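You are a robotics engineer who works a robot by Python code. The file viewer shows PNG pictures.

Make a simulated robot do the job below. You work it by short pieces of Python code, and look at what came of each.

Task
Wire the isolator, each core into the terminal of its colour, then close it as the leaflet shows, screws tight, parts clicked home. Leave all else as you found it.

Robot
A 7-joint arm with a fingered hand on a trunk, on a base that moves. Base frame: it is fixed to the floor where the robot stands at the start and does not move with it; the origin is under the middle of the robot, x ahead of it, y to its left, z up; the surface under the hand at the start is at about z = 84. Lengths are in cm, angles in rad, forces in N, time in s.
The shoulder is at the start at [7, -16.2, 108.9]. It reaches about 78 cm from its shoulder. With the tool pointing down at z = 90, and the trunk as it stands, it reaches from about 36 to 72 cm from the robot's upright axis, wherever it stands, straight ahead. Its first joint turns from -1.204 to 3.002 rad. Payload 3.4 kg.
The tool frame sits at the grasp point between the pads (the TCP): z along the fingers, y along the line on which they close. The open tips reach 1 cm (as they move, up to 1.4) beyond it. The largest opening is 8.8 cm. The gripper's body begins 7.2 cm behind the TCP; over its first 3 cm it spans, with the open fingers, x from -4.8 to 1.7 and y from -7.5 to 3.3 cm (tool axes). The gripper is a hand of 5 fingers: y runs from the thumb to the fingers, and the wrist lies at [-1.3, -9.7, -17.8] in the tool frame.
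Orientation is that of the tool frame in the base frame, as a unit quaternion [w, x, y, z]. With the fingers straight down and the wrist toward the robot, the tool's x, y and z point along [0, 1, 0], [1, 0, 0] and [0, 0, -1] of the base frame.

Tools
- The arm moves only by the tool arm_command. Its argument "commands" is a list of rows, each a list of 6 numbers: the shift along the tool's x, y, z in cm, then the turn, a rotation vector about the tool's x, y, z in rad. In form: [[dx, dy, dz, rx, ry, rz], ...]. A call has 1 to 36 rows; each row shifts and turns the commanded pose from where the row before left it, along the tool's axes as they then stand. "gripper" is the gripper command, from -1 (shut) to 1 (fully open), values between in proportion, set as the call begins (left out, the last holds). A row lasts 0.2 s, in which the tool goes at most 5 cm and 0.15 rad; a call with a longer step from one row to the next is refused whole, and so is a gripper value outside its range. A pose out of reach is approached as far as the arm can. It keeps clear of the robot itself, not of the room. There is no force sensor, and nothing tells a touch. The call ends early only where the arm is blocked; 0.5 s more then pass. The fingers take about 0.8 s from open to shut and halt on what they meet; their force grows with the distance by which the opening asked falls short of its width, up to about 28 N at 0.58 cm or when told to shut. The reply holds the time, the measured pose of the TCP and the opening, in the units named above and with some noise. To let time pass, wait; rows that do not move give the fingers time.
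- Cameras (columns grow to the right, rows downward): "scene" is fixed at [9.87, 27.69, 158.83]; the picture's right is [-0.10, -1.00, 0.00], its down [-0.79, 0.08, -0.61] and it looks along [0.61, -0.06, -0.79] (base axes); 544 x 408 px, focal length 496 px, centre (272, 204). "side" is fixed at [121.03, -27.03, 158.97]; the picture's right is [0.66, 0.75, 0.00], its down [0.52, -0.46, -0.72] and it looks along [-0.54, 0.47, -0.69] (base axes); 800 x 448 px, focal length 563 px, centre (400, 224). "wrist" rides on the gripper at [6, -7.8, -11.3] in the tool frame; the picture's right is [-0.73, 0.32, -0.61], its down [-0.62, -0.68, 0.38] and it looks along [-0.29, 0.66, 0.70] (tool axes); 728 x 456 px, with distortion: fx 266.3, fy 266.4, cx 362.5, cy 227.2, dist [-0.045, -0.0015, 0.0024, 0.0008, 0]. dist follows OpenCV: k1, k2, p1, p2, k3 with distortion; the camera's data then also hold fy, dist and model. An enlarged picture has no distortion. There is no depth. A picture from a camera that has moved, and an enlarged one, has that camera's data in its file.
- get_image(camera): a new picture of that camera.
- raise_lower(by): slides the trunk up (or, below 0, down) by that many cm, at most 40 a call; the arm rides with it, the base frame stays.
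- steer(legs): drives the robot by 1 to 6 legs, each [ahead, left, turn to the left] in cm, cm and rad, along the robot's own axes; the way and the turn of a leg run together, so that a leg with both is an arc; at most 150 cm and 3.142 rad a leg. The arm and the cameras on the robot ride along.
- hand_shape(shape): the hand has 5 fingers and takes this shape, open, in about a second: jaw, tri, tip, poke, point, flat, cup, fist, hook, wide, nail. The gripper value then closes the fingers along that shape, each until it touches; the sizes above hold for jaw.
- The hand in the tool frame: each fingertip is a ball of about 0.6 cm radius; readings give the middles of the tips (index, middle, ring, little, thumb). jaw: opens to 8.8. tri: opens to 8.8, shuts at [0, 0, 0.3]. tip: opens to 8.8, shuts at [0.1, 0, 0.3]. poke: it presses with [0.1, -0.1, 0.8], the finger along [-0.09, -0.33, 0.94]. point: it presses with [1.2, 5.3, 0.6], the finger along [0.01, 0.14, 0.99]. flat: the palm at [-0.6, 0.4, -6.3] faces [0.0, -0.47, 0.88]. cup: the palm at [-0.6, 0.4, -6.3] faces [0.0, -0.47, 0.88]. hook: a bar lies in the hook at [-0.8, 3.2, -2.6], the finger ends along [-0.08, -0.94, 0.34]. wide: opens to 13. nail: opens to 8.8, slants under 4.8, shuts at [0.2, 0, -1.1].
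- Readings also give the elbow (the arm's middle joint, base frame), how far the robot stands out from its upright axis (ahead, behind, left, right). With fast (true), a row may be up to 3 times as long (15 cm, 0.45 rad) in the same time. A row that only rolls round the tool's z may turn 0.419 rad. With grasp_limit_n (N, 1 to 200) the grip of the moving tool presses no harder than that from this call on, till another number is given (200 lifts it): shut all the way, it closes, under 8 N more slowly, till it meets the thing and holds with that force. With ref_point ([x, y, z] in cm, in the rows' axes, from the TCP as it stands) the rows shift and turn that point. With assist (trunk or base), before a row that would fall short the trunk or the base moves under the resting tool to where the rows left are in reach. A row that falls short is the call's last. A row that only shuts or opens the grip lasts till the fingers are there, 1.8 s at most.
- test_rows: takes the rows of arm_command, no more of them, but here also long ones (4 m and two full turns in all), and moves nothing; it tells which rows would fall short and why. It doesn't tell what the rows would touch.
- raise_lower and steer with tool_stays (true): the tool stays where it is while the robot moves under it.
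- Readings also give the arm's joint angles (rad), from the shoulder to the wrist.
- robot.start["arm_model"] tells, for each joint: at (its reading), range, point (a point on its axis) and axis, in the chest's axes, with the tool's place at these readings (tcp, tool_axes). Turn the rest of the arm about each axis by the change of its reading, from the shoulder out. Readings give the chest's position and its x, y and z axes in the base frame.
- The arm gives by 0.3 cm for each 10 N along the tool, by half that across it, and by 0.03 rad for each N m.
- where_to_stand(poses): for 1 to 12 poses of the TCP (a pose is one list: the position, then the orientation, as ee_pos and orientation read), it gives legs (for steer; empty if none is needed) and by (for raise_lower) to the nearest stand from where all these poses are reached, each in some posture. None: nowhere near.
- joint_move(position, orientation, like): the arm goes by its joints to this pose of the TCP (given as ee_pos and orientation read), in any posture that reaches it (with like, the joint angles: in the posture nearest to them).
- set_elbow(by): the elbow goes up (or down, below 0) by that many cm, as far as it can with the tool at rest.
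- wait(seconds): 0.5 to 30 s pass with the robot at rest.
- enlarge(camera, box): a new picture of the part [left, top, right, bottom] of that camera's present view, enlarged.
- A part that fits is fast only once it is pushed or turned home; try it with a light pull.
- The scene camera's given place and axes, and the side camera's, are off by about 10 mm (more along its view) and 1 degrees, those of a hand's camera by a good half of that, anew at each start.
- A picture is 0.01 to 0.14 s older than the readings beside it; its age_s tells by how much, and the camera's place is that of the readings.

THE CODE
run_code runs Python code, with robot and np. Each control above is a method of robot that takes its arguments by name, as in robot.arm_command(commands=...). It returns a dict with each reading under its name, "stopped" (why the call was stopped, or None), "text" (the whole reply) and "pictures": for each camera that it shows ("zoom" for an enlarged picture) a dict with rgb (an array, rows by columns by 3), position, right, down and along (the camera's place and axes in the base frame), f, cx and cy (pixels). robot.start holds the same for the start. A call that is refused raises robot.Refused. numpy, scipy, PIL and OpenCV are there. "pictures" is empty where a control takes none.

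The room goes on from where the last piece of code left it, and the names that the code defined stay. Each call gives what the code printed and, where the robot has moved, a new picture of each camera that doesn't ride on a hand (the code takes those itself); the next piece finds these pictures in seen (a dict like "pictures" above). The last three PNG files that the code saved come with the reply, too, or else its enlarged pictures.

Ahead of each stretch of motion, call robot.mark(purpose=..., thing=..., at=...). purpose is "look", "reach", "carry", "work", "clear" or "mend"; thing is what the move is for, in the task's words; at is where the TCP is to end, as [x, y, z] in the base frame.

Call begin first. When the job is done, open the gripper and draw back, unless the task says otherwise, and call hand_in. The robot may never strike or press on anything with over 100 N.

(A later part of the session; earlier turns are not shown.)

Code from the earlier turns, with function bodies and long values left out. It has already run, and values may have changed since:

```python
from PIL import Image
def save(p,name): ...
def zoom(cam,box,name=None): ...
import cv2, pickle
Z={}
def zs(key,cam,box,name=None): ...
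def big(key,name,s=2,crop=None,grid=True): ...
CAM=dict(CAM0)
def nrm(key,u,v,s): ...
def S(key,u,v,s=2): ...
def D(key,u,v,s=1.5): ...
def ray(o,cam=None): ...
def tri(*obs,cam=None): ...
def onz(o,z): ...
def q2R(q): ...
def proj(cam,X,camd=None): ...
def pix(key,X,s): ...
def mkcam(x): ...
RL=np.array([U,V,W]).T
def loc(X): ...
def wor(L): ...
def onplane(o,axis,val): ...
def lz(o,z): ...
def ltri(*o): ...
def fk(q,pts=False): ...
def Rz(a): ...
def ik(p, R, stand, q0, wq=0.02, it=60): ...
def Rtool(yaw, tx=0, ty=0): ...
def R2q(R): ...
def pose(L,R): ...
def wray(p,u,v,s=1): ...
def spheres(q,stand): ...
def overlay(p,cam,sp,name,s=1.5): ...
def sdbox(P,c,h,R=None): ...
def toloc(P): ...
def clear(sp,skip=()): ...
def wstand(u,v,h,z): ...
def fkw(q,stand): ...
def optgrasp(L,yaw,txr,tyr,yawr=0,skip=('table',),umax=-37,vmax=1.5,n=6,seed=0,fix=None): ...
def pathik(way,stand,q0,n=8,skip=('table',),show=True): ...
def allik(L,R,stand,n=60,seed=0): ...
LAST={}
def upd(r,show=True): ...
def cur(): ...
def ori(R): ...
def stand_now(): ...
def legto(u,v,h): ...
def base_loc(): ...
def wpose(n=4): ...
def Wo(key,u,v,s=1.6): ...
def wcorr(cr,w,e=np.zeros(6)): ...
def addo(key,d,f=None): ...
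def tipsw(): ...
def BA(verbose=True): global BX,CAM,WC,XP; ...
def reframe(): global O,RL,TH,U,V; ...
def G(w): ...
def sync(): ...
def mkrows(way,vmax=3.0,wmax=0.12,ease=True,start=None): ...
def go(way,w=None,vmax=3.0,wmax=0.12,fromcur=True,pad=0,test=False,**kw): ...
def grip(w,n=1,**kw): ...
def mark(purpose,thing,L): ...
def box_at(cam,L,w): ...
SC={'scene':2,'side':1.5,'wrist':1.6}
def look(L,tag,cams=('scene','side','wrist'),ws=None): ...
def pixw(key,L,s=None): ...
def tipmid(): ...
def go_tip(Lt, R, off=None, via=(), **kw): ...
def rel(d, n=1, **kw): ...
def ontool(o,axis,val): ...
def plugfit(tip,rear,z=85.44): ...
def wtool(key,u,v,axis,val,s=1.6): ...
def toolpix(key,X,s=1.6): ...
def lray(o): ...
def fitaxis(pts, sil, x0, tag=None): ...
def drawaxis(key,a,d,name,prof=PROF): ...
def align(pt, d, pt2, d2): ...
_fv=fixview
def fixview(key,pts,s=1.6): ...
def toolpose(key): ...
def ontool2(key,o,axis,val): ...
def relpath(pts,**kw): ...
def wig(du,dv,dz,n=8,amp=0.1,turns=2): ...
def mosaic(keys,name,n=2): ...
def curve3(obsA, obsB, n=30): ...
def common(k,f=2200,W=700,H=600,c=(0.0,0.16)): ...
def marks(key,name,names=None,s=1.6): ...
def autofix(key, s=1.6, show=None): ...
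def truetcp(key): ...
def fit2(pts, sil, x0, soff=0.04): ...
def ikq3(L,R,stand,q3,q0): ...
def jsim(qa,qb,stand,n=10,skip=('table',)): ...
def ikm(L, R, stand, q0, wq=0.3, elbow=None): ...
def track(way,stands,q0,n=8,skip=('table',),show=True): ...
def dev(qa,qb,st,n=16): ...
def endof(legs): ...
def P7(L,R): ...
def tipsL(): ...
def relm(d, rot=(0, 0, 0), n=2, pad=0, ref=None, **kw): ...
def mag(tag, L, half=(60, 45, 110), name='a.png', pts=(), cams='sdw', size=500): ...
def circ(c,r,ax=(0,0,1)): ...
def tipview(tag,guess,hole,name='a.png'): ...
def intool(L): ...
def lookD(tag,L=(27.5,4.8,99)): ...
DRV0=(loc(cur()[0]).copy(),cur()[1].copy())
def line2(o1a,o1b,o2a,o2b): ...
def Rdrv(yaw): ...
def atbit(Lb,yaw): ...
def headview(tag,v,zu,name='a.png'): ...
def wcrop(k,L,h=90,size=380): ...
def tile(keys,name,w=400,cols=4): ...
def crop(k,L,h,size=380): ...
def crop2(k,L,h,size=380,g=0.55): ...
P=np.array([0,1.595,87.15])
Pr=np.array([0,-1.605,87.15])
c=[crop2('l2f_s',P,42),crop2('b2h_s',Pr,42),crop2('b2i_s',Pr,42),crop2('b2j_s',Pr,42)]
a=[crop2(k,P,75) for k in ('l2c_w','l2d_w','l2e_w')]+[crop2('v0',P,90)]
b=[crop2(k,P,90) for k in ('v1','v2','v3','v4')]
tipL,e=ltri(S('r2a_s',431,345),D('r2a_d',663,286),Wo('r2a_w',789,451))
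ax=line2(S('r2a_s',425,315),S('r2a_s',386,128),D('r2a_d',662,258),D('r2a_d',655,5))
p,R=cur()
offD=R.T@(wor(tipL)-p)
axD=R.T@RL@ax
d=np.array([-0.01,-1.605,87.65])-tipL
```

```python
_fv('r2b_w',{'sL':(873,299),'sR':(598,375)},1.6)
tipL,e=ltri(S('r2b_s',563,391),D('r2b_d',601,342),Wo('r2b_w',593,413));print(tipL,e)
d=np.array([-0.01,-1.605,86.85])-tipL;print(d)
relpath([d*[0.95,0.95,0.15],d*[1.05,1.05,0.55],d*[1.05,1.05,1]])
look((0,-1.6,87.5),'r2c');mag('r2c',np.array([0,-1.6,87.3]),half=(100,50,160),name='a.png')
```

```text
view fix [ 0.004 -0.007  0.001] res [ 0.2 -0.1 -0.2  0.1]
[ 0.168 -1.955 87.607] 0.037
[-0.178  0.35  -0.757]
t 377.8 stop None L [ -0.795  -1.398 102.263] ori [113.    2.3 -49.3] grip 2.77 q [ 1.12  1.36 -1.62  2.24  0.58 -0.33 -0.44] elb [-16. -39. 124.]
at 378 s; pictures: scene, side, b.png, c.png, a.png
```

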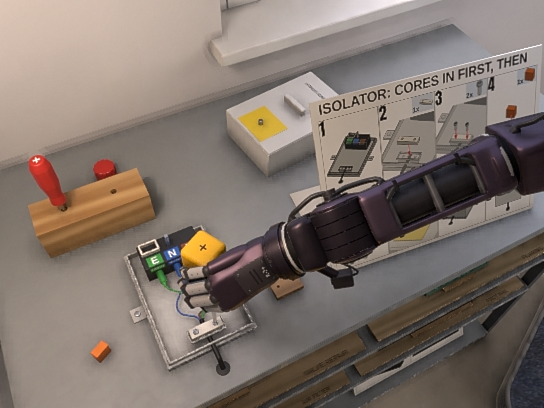

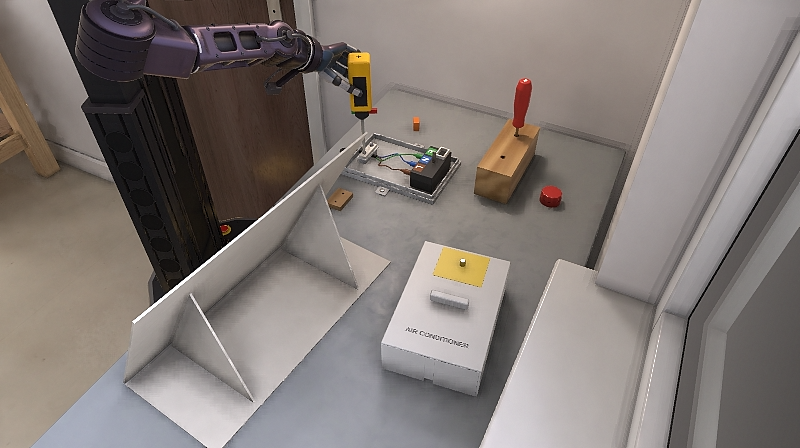

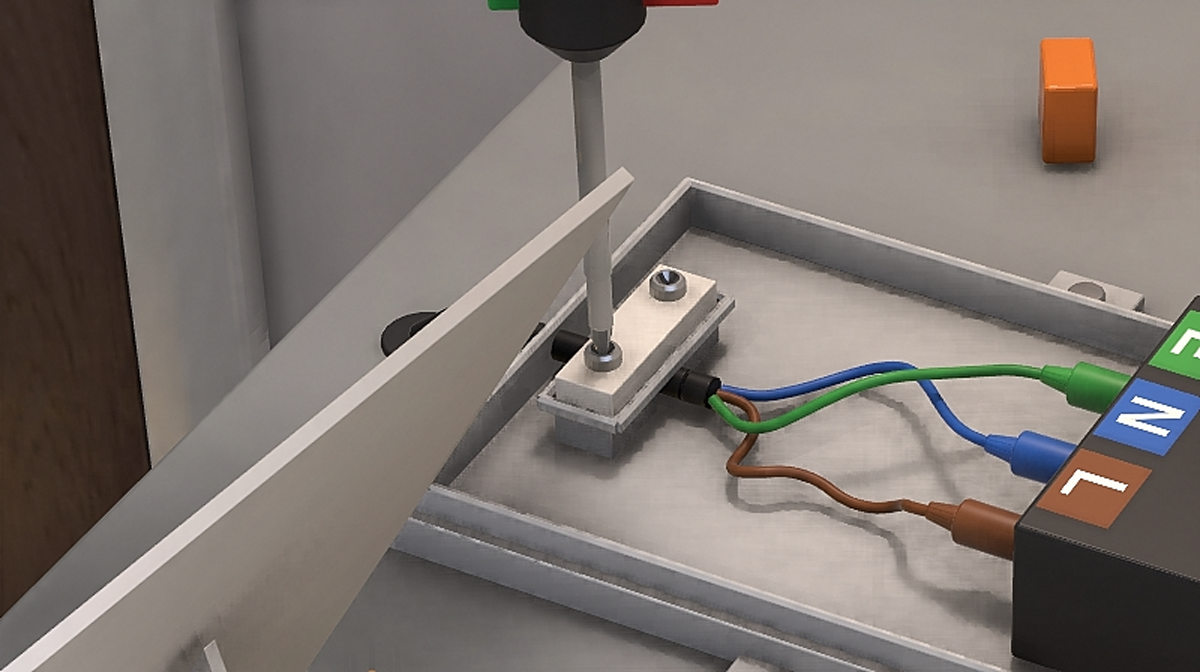

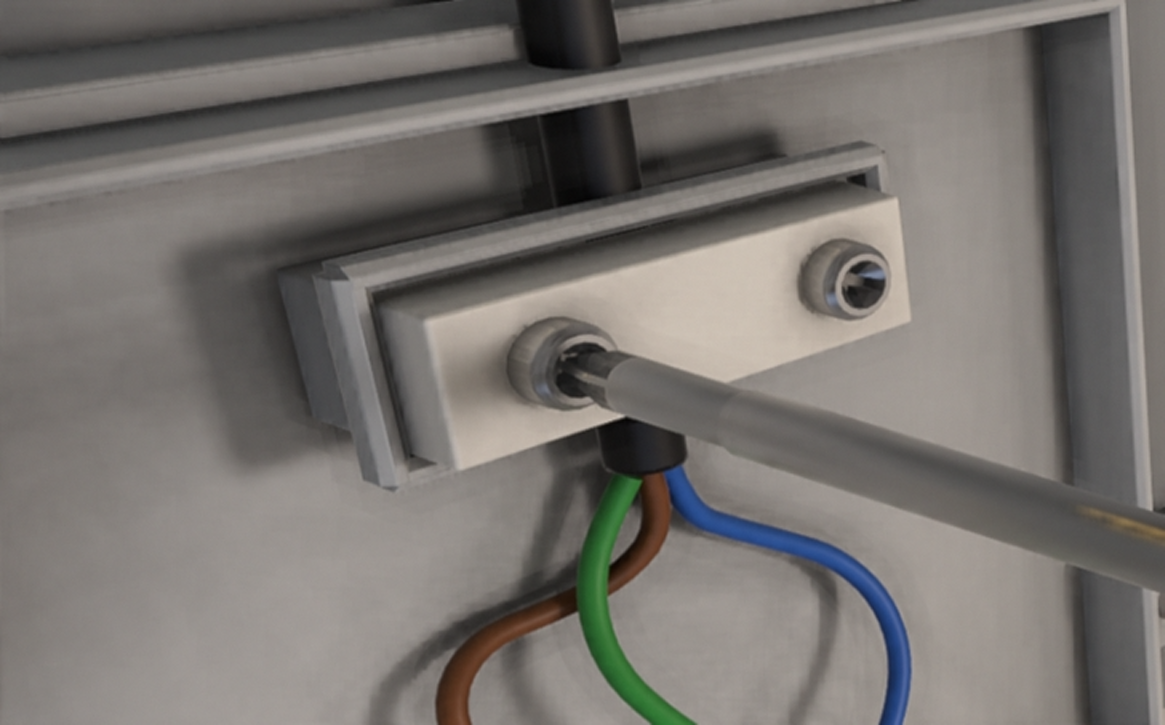

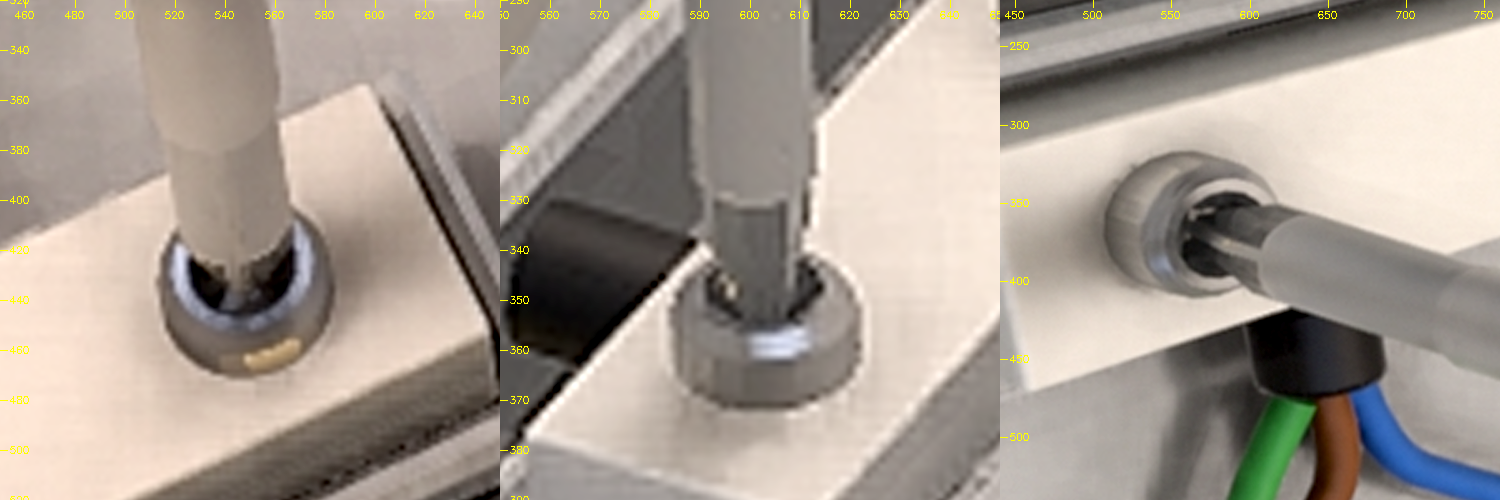

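```python
hR_=np.array([0,-1.605,87.15]);bxw=box_at('wrist',hR_,122);bxs=box_at('scene',hR_,92)
relpath([[0.03,0,-0.5],[0.08,0,-1.0],[0.12,0,-1.4]])
ims=[];ims2=[]
for i in range(5):
    zs('x%d'%i,'wrist',bxw);ims.append(crop2('x%d'%i,hR_,90,300))
    zs('xs%d'%i,'scene',bxs);ims2.append(crop2('xs%d'%i,hR_,42,300))
    print(loc(toolpose('x%d'%i)[0]))
Image.fromarray(np.vstack([np.hstack(ims),np.hstack(ims2)])).save('c.png')
```

```text
t 378.9 stop None L [ -1.125  -1.069 101.793] ori [113.7   1.8 -50.3] grip 2.82 q [ 1.08  1.35 -1.6   2.22  0.52 -0.3  -0.4 ] elb [-16. -38. 124.]
[ -1.145  -0.921 101.873]
[ -1.118  -0.888 101.848]
[ -1.095  -0.947 101.806]
[ -1.147  -1.03  101.755]
[ -0.883  -1.244 101.675]
at 383 s; pictures: scene, side, c.png
```

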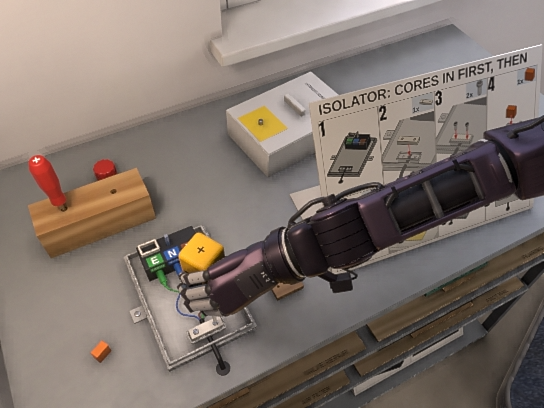

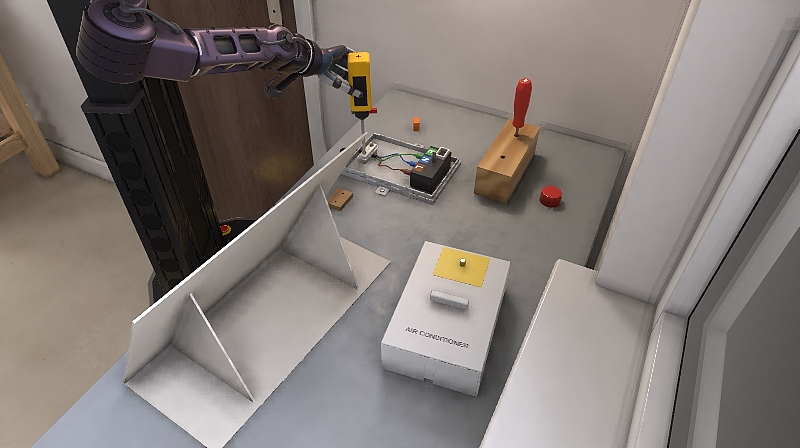

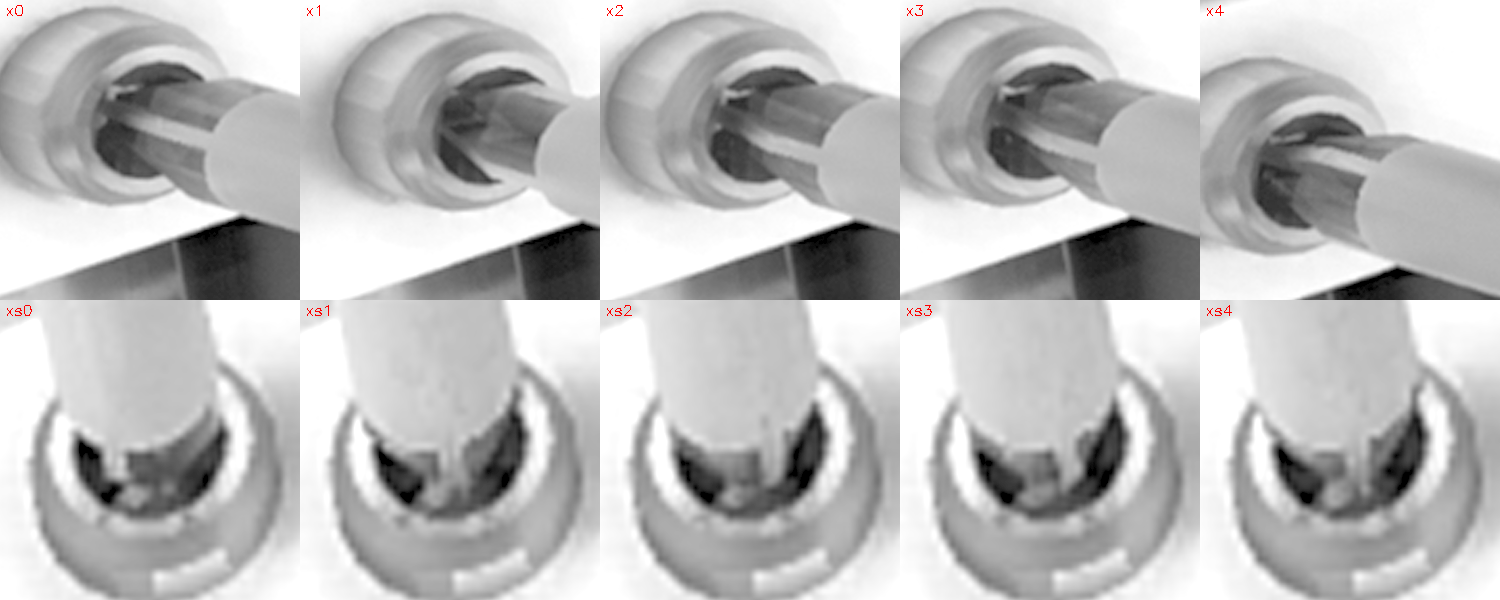

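```python
mark('carry','power driver',(27.9,5.05,100.3))
relpath([[0,0,0.6],[0.0,0,1.4],[0.2,0.1,2.3],[0.8,0.5,3.1],[1.5,1.0,3.6]]+[[1.5,1.0,3.6]]*3)
look((0,0,87.5),'r2d',ws={'wrist':122})
a=[crop(k,np.array([0,v,87.17]),50,380) for k in ('l2f_s','r2d_s') for v in (1.595,-1.605)]
b=[crop(k,np.array([0,v,87.17]),36,380) for k in ('l2f_d','r2d_d') for v in (1.595,-1.605)]
Image.fromarray(np.vstack([np.hstack(a),np.hstack(b)])).save('a.png')
```

```text
t 385.1 stop None L [  0.913  -0.335 104.483] ori [113.2   2.5 -49.1] grip 2.75 q [ 1.25  1.32 -1.65  2.21  0.78 -0.37 -0.56] elb [-15. -37. 125.]
at 385 s; pictures: scene, side, b.png, c.png, a.png
```

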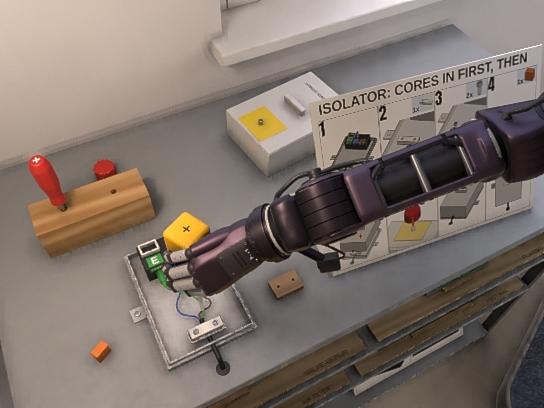

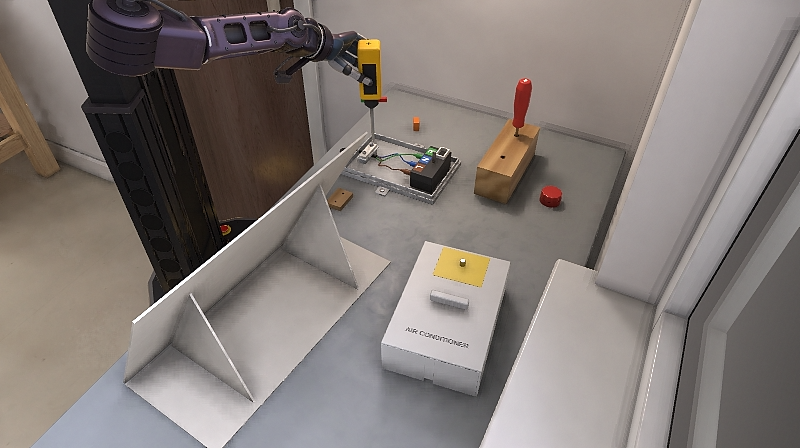

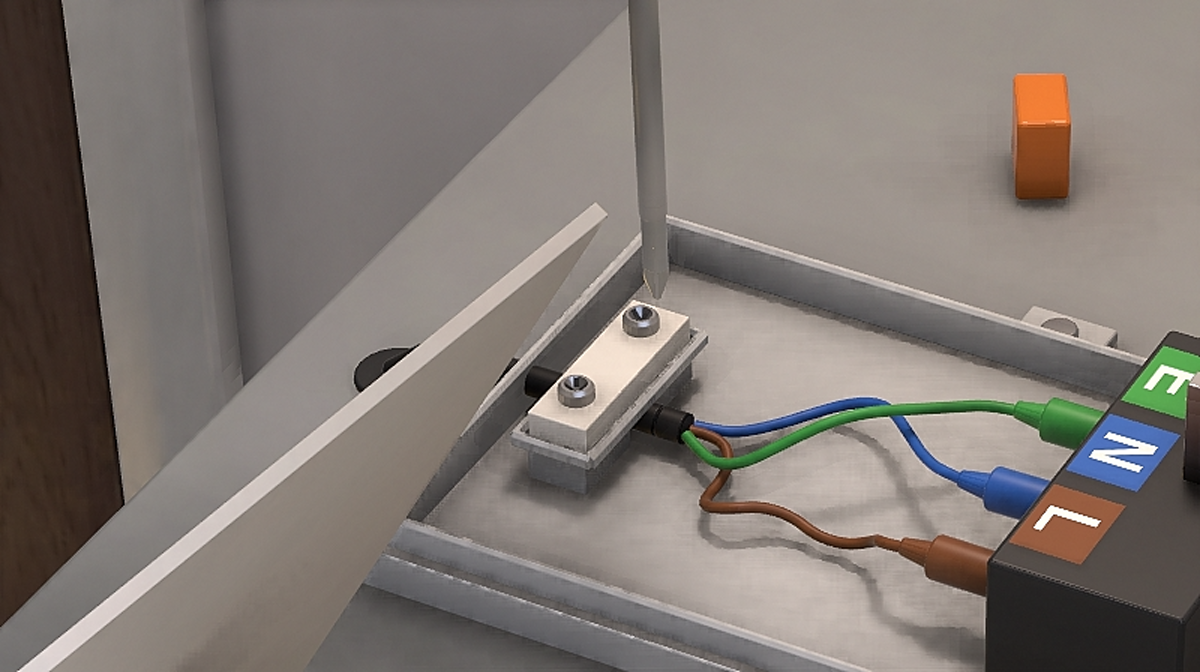

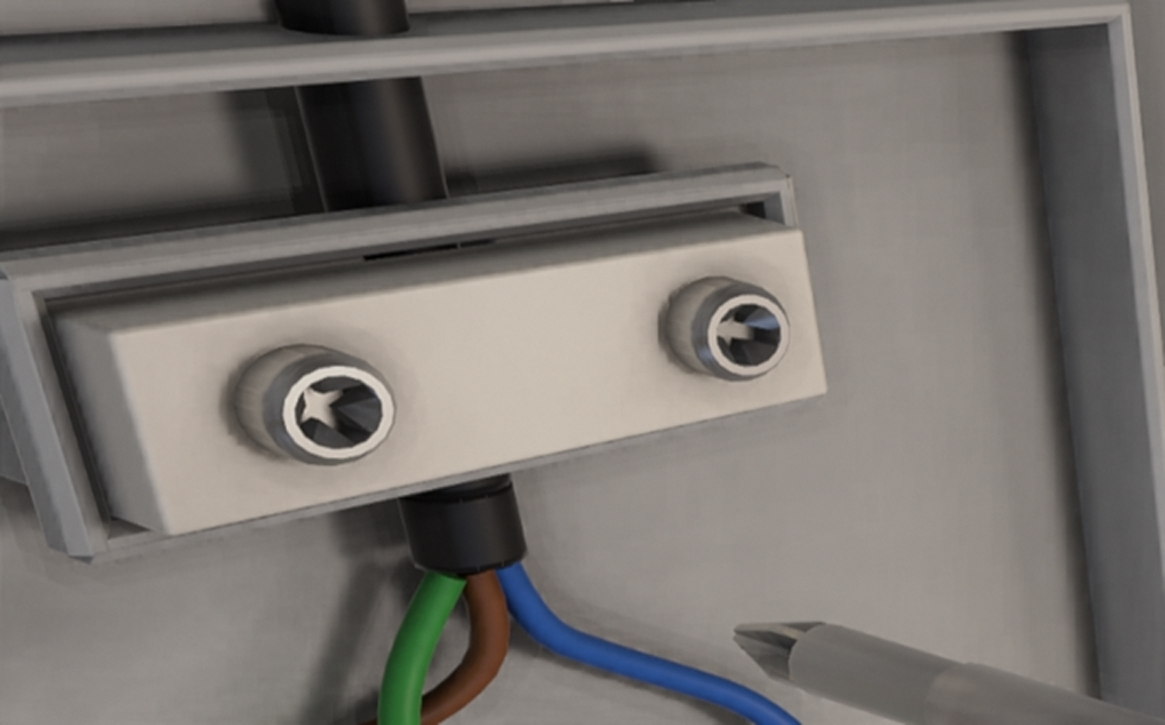

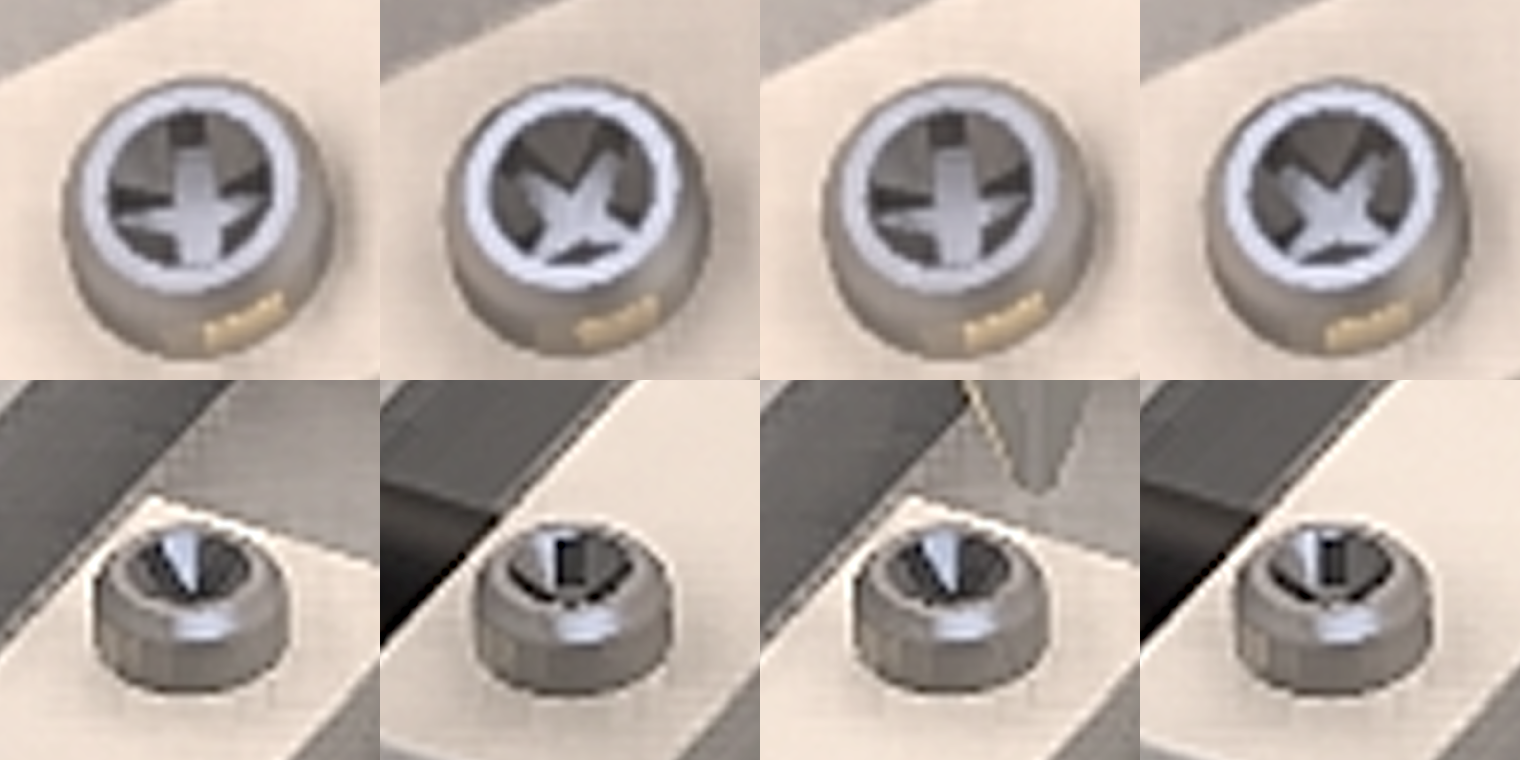

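```python
def rect(k,L,half=0.75,n=300):
    # resample a view round the point L on a plane facing the camera (cm grid: x right, y down = world-down projected)
    cam=Z[k]['cam'] if Z[k]['cam']!='wrist' else Wo(k,0,0)[0]
    c=loc(CAM[cam][0]);w=L-c;w/=np.linalg.norm(w);ex=np.cross(w,[0,0,1.]);ex/=np.linalg.norm(ex);ey=np.cross(w,ex)
    g=np.linspace(-half,half,n);X,Y=np.meshgrid(g,g);P=L+X[...,None]*ex+Y[...,None]*ey
    Pw=(P.reshape(-1,3)@RL.T)+wor([0,0,0]);v=(Pw-CAM[cam][0])@CAM[cam][1];nn=v[:,:2]/v[:,2:]
    # match proj() at the centre, to keep any extra terms
    n0=proj(cam,wor(L));v0=(wor(L)-CAM[cam][0])@CAM[cam][1];nn=nn+(n0-v0[:2]/v0[2])
    uv=nn*Z[k]['f']+[Z[k]['cx'],Z[k]['cy']]-0.5
    im=np.asarray(Z[k]['rgb']).astype(np.float32)
    return cv2.remap(im,uv[:,0].reshape(n,n).astype(np.float32),uv[:,1].reshape(n,n).astype(np.float32),cv2.INTER_CUBIC),w,ey
rows=[]
for v in (1.595,-1.605):
    L_=np.array([-0.01,v,87.0]);ims=[]
    for k in ('s2i_d','rt0_d','b2j_d','l2f_d','r2a_d','r2d_d'):
        L2=L_+[0,0,0.42*(k=='s2i_d')]
        o,w,ey=rect(k,L2);ims.append(np.clip(o,0,255).astype(np.uint8))
        g=o.mean(2)[:,120:180].mean(1);dg=np.gradient(g)
        def pk(a,b,sg):
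            s=np.clip(sg*dg[a:b],0,None)**2;return ((np.arange(a,b)*s).sum()/s.sum()/299*1.5-0.75)
        print(v,k,'top %.4f bottom %.4f'%(pk(55,100,-1),pk(205,255,1)),np.round(ey,3))
    rows.append(np.hstack(ims))
Image.fromarray(np.vstack(rows)).save('a.png')
```

```text
1.595 s2i_d top -0.2685 bottom 0.4672 [ 0.291 -0.502 -0.814]
1.595 rt0_d top -0.3213 bottom 0.4384 [ 0.292 -0.504 -0.813]
1.595 b2j_d top -0.3183 bottom 0.4323 [ 0.292 -0.504 -0.813]
1.595 l2f_d top -0.3429 bottom 0.4329 [ 0.292 -0.504 -0.813]
1.595 r2a_d top -0.3464 bottom 0.4388 [ 0.292 -0.504 -0.813]
1.595 r2d_d top -0.3424 bottom 0.4328 [ 0.292 -0.504 -0.813]
-1.605 s2i_d top -0.2653 bottom 0.4815 [ 0.305 -0.506 -0.807]
-1.605 rt0_d top -0.3391 bottom 0.4380 [ 0.306 -0.508 -0.805]
-1.605 b2j_d top -0.3360 bottom 0.4327 [ 0.306 -0.508 -0.805]
-1.605 l2f_d top -0.3345 bottom 0.4328 [ 0.306 -0.508 -0.805]
-1.605 r2a_d top -0.3367 bottom 0.4383 [ 0.306 -0.508 -0.805]
-1.605 r2d_d top -0.3389 bottom 0.4331 [ 0.306 -0.508 -0.805]
at 385 s; pictures: a.png
```

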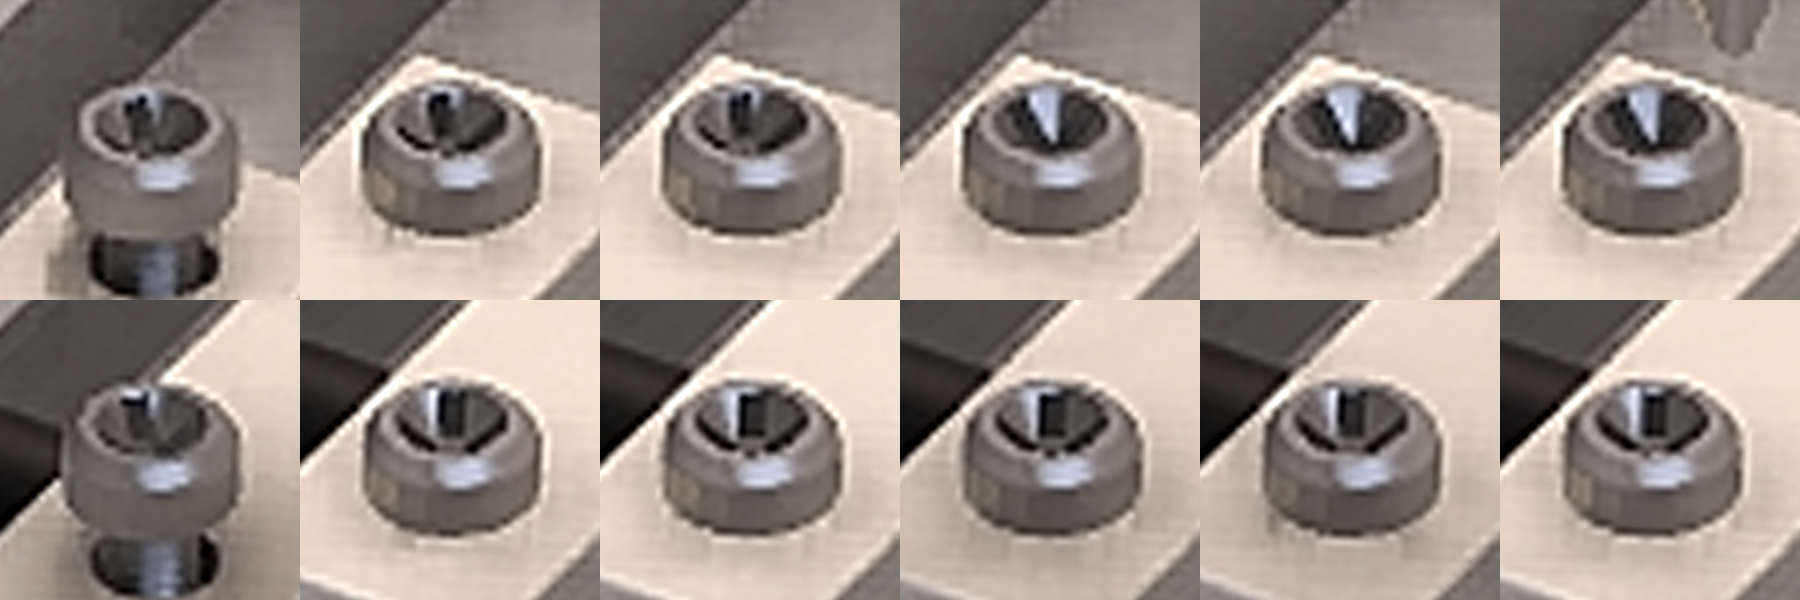

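```python
for v in (1.595,-1.605):
    L_=np.array([-0.01,v,87.0]);ref=None
    for k in ('s2i_d','rt0_d','b2j_d','l2a_d','l2f_d','r2a_d','r2b_d','r2d_d'):
        L2=L_+[0,0,0.42*(k=='s2i_d')]
        o,w,ey=rect(k,L2);b=o[...,2]-o[...,0]
        m=np.clip(b[160:200,130:200]-5,0,None);yy=(m.sum(1)*np.arange(160,200)).sum()/m.sum()
        g=o.mean(2)
        # upper shoulders of the silhouette, left and right of the middle
        out=[]
        for c0,c1 in ((95,125),(175,205)):
            ys=[]
            for c in range(c0,c1):
                col=g[60:125,c];dg=np.gradient(col);i=dg.argmin();s=np.clip(-dg[max(i-5,0):i+6],0,None)**2;ys.append(60+(np.arange(max(i-5,0),max(i-5,0)+len(s))*s).sum()/s.sum())
            out.append(np.mean(ys))
        print(v,k,'highlight %.2f'%yy,'shoulders',np.round(out,2))
print('px per cm of z',299/1.5*0.81)
```

```text
1.595 s2i_d highlight 175.88 shoulders [ 98.12 101.73]
1.595 rt0_d highlight 173.60 shoulders [88.46 89.96]
1.595 b2j_d highlight 173.14 shoulders [87.54 89.79]
1.595 l2a_d highlight 172.97 shoulders [115.98  90.07]
1.595 l2f_d highlight 173.92 shoulders [86.09 90.34]
1.595 r2a_d highlight 173.66 shoulders [88.18 91.52]
1.595 r2b_d highlight 173.22 shoulders [86.95 89.67]
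1.595 r2d_d highlight 173.62 shoulders [87.46 90.31]
-1.605 s2i_d highlight 175.23 shoulders [102.59  89.63]
-1.605 rt0_d highlight 172.86 shoulders [86.51 87.12]
-1.605 b2j_d highlight 173.16 shoulders [86.82 87.96]
-1.605 l2a_d highlight 172.96 shoulders [91.29 85.36]
-1.605 l2f_d highlight 172.93 shoulders [90.05 88.85]
-1.605 r2a_d highlight 173.41 shoulders [86.29 86.73]
-1.605 r2b_d highlight 173.67 shoulders [90.72 87.39]
-1.605 r2d_d highlight 172.82 shoulders [86.76 87.98]
px per cm of z 161.46
at 385 s; pictures: none, as the robot has not moved
```

```python
look((1.2,-0.2,90.5),'r2e',ws={'wrist':220})
print(DRV0, stand_now(), base_loc())
```

```text
(array([ 27.912,   5.048, 101.383]), array([[-0.599, -0.373,  0.709],
       [-0.244,  0.928,  0.282],
       [-0.763, -0.004, -0.647]])) (-1.95, 11.11, np.float64(0.8218215862779662), 128.34) (array([-49.254,  -3.203]), np.float64(24.82714430112593))
at 385 s; pictures: a.png, b.png, c.png
```

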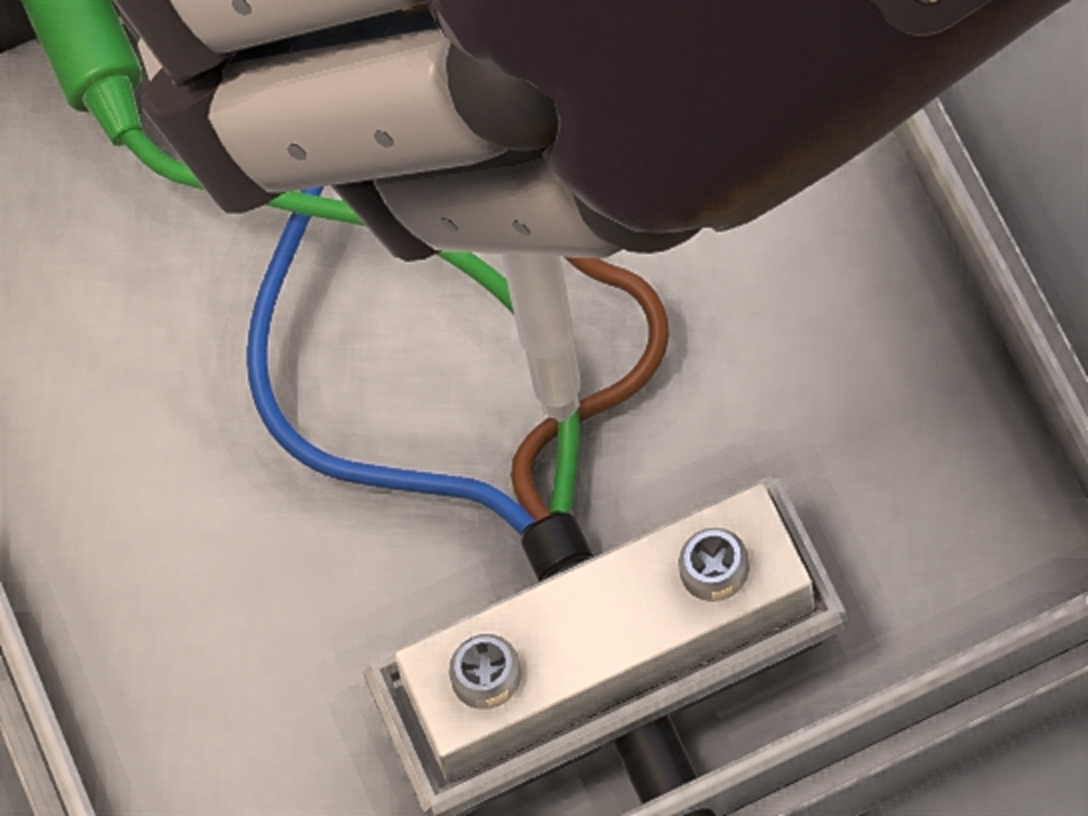

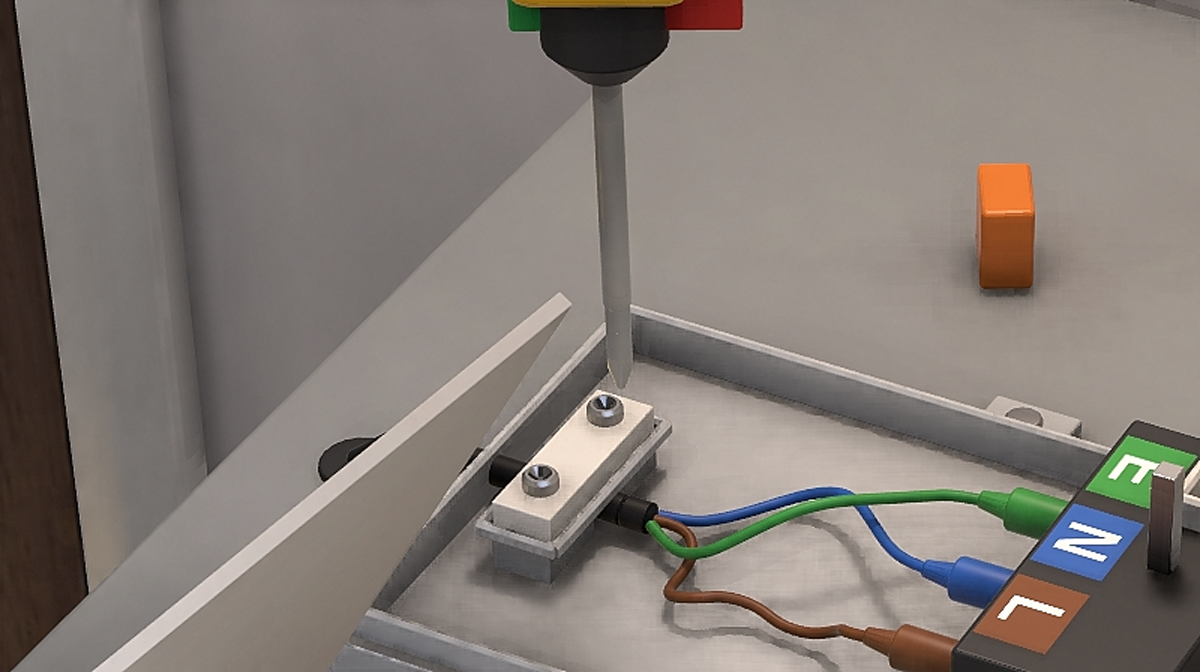

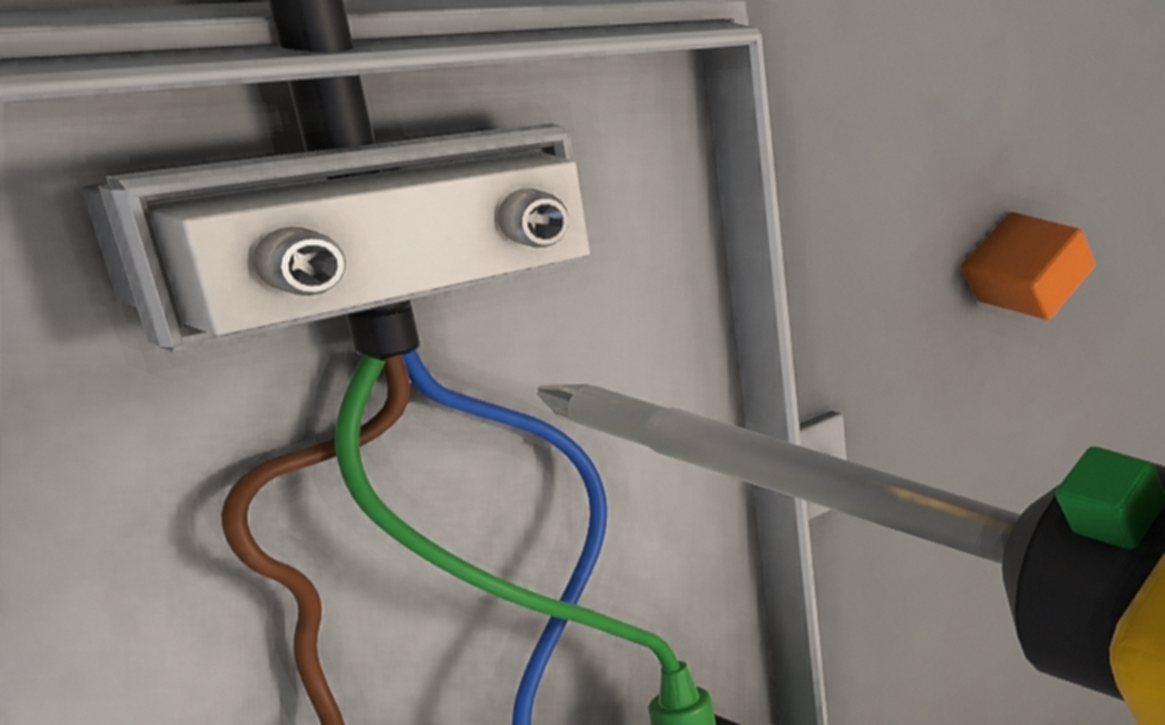

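```python
_fv('r2e_w',{'sL':(544,220),'sR':(313,265)},1.6)
tipL,e=ltri(S('r2e_s',561,418),D('r2e_d',621,387),Wo('r2e_w',539,392));print(tipL,e)
ax=line2(S('r2e_s',556,400),S('r2e_s',533,260),D('r2e_d',620,360),D('r2e_d',607,90));print(ax)
ax2=line2(Wo('r2e_w',575,401),Wo('r2e_w',1000,535),D('r2e_d',620,360),D('r2e_d',607,90));print(ax2)
p,R=cur();offD=R.T@(wor(tipL)-p);axD=R.T@RL@((ax+ax2)/2);axD/=np.linalg.norm(axD);print(offD,axD)
W1=atbit((5,0.8,93.3),110);W2=atbit((20,3.4,94.2),96);W3=atbit((28.35,4.76,92.3),90);W4=atbit((28.35,4.76,85.0),90)
for w in (W1,W2,W3,W4): print(w[0],ori(w[1]))
q=track([(loc(p),R),W1,W2,W3,W4],stand_now(),LAST['joint angles'],skip=('table','yellow'))
go([W1,W2,W3,W4],test=True)
```

```text
view fix [0.018 0.091 0.07 ] res [ 0.9  0.2 -0.1 -0.2]
[ 1.633 -0.42  89.427] 0.052
[ 0.004  0.018 -1.   ]
[ 0.015 -0.    -1.   ]
[10.977  0.296 10.326] [0.747 0.048 0.663]
[  4.433   1.052 108.361] [110.    2.8 -48.4]
[ 19.511   3.782 109.261] [ 96.    2.8 -48.4]
[ 27.903   5.191 107.361] [ 90.    2.8 -48.4]
[ 27.903   5.191 100.061] [ 90.    2.8 -48.4]
   [  4.4   1.1 108.4] q [ 1.41  1.26 -1.64  2.13  1.02 -0.47 -0.66] err 0.00 elbow [-13. -36. 126.] {}
   [ 19.5   3.8 109.3] q [ 1.47  0.93 -1.64  1.52  1.23 -0.47 -0.77] err 0.00 elbow [ -8. -27. 126.] {}
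   [ 27.9   5.2 107.4] q [ 1.41  0.65 -1.56  0.95  1.58 -0.45 -1.19] err 0.00 elbow [ -6. -19. 124.] {}
   [ 27.9   5.2 100.1] q [ 1.25  0.57 -1.47  0.78  1.71 -0.36 -1.44] err 0.00 elbow [ -6. -17. 120.] {'red': 3.0}
15 every row is in reach
fingertips at the last pose, as now bent (base frame): [[65.4, 50.1, 99.2], [66.2, 50.5, 100.2], [66.7, 50.9, 101.5], [66.8, 50.9, 103.1], [67.7, 45.9, 100.3]]
at 385 s; pictures: scene, side
```

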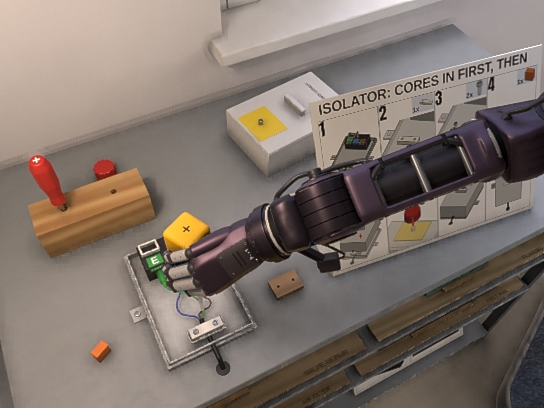

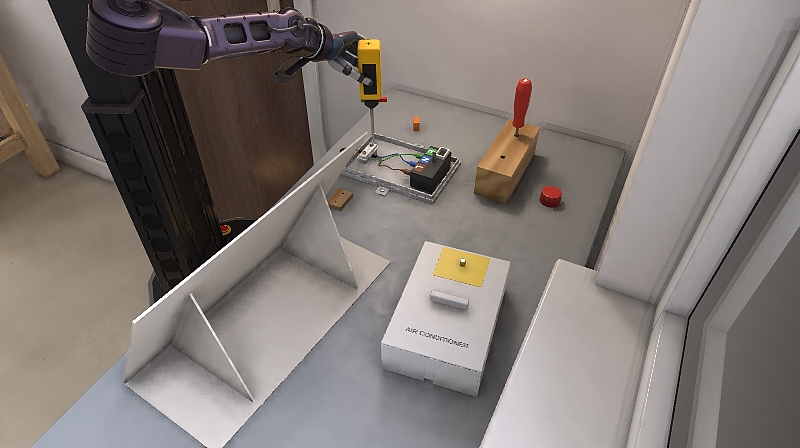

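```python
mark('carry','power driver',W4[0])
go([W1,W2,W3],vmax=2.4,pad=5)
look((28.35,4.76,91.8),'rh1',ws={'wrist':150})
mag('rh1',np.array([28.35,4.76,91.8]),half=(110,60,160),name='a.png',pts=[(circ(np.array([28.36,4.75,91.26]),0.5),(0,255,0))])
```

```text
t 389.9 stop None L [ 28.038   5.039 107.023] ori [ 89.9   2.5 -48.3] grip 2.74 q [ 1.4   0.66 -1.53  0.97  1.54 -0.46 -1.17] elb [ -6. -19. 124.]
at 390 s; pictures: scene, side, b.png, c.png, a.png
```

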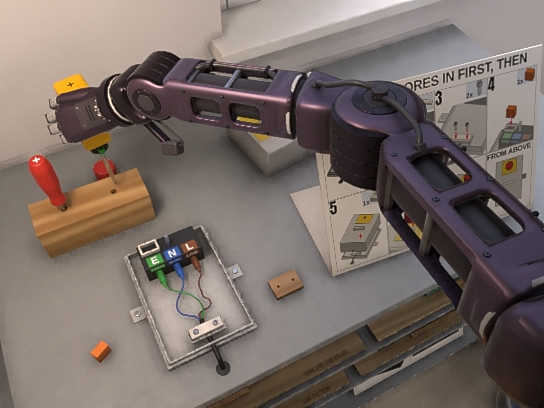

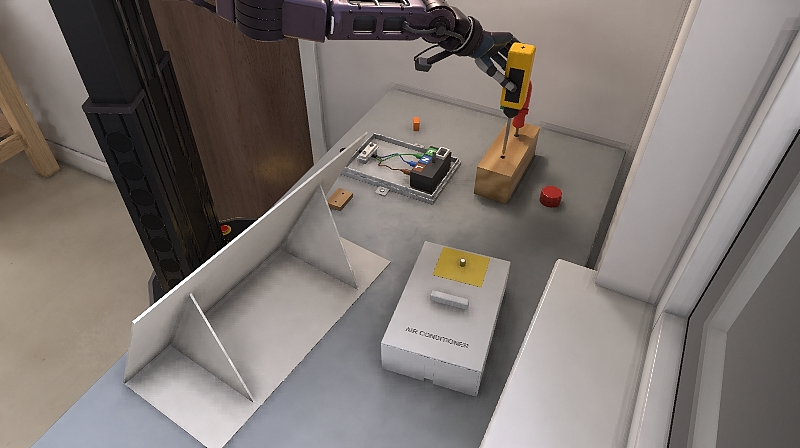

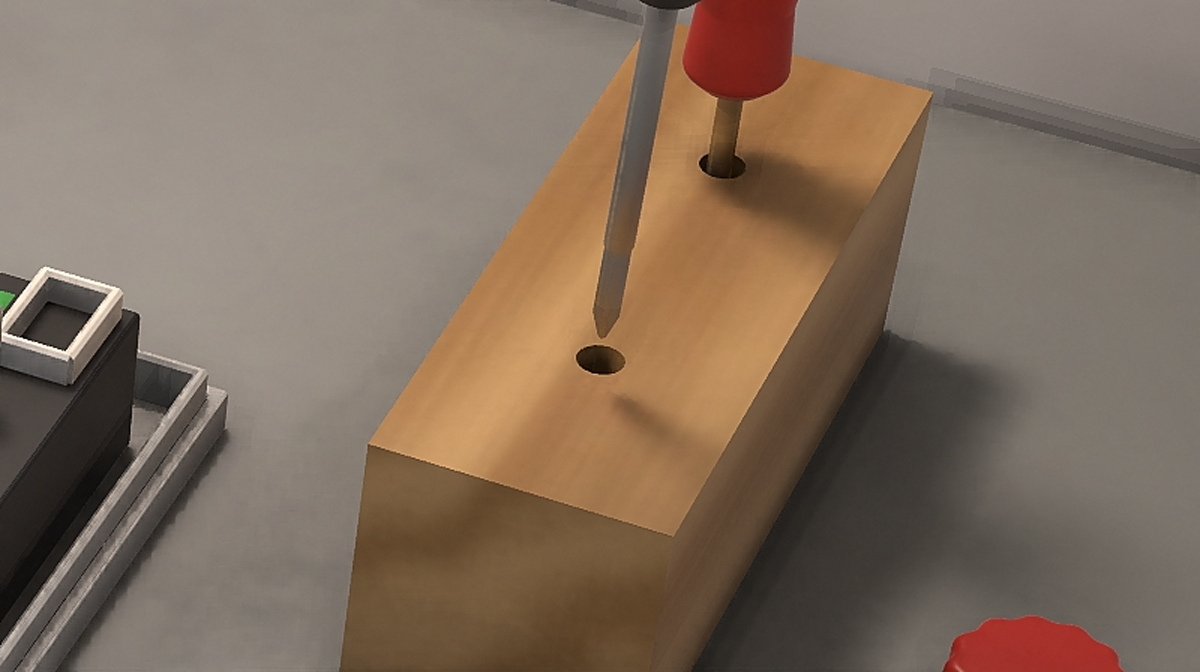

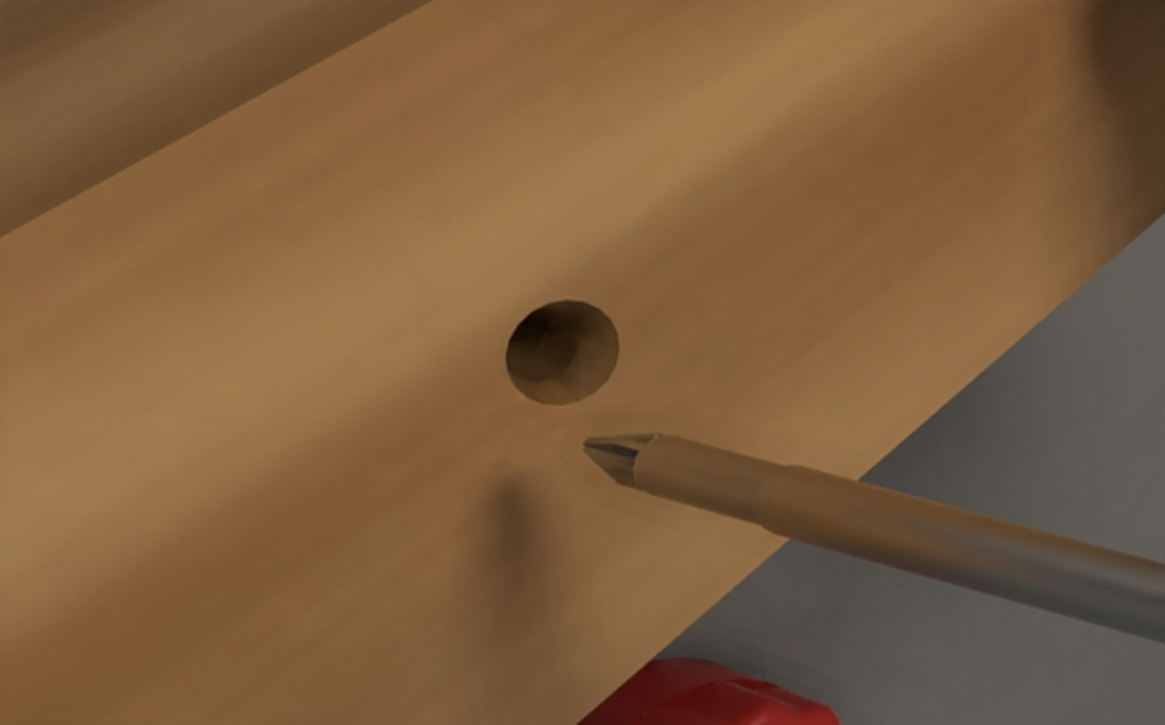

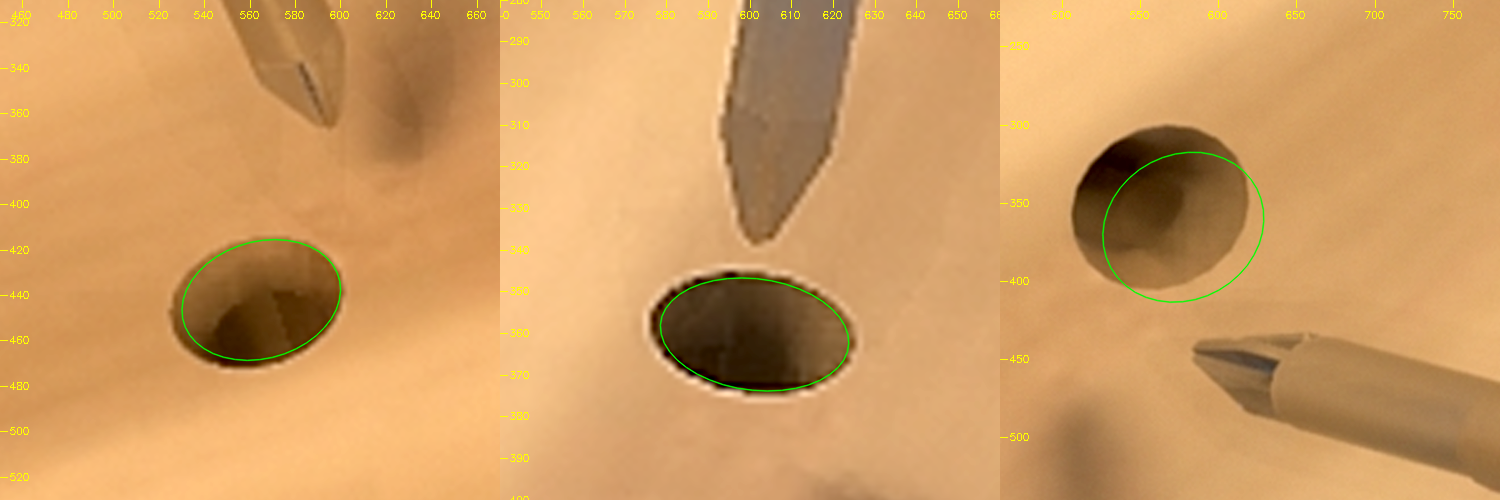

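```python
hole,e=ltri(S('rh1_s',564,443),D('rh1_d',600.5,360));print(hole,e)
XP['drvhole']=wor(hole);_fv('rh1_w',{'drvhole':(562.5,352)},1.6)
tipL,e=ltri(S('rh1_s',594,365),D('rh1_d',602,337),Wo('rh1_w',585,445));print(tipL,e,ltri(S('rh1_s',594,365),D('rh1_d',602,337)))
ax=line2(Wo('rh1_w',640,463),Wo('rh1_w',1160,601),D('rh1_d',607.5,309),D('rh1_d',660,15));print(ax)
d=hole-tipL;print(d)
relpath([d*[0.7,0.7,0.1],d*[1.05,1.05,0.4],d*[1.05,1.05,0.9],d*[1.05,1.05,1]+[0,0,-0.6],d*[1.05,1.05,1]+[0,0,-1.2]])
look((28.35,4.76,91.8),'rh2',ws={'wrist':150})
mag('rh2',np.array([28.35,4.76,91.5]),half=(110,60,160),name='a.png')
```

```text
[28.347  4.766 91.25 ] 0.002
view fix [0.083 0.01  0.058] res [0.4 0.5]
[28.489  3.97  92.447] 0.032 (array([28.493,  3.985, 92.455]), np.float64(0.008))
[ 0.002 -0.061 -0.998]
[-0.142  0.796 -1.197]
t 391.3 stop None L [ 27.819   5.852 104.923] ori [ 89.8   2.5 -48.4] grip 2.74 q [ 1.35  0.63 -1.52  0.93  1.53 -0.42 -1.18] elb [ -6. -18. 123.]
at 391 s; pictures: scene, side, b.png, c.png, a.png
```

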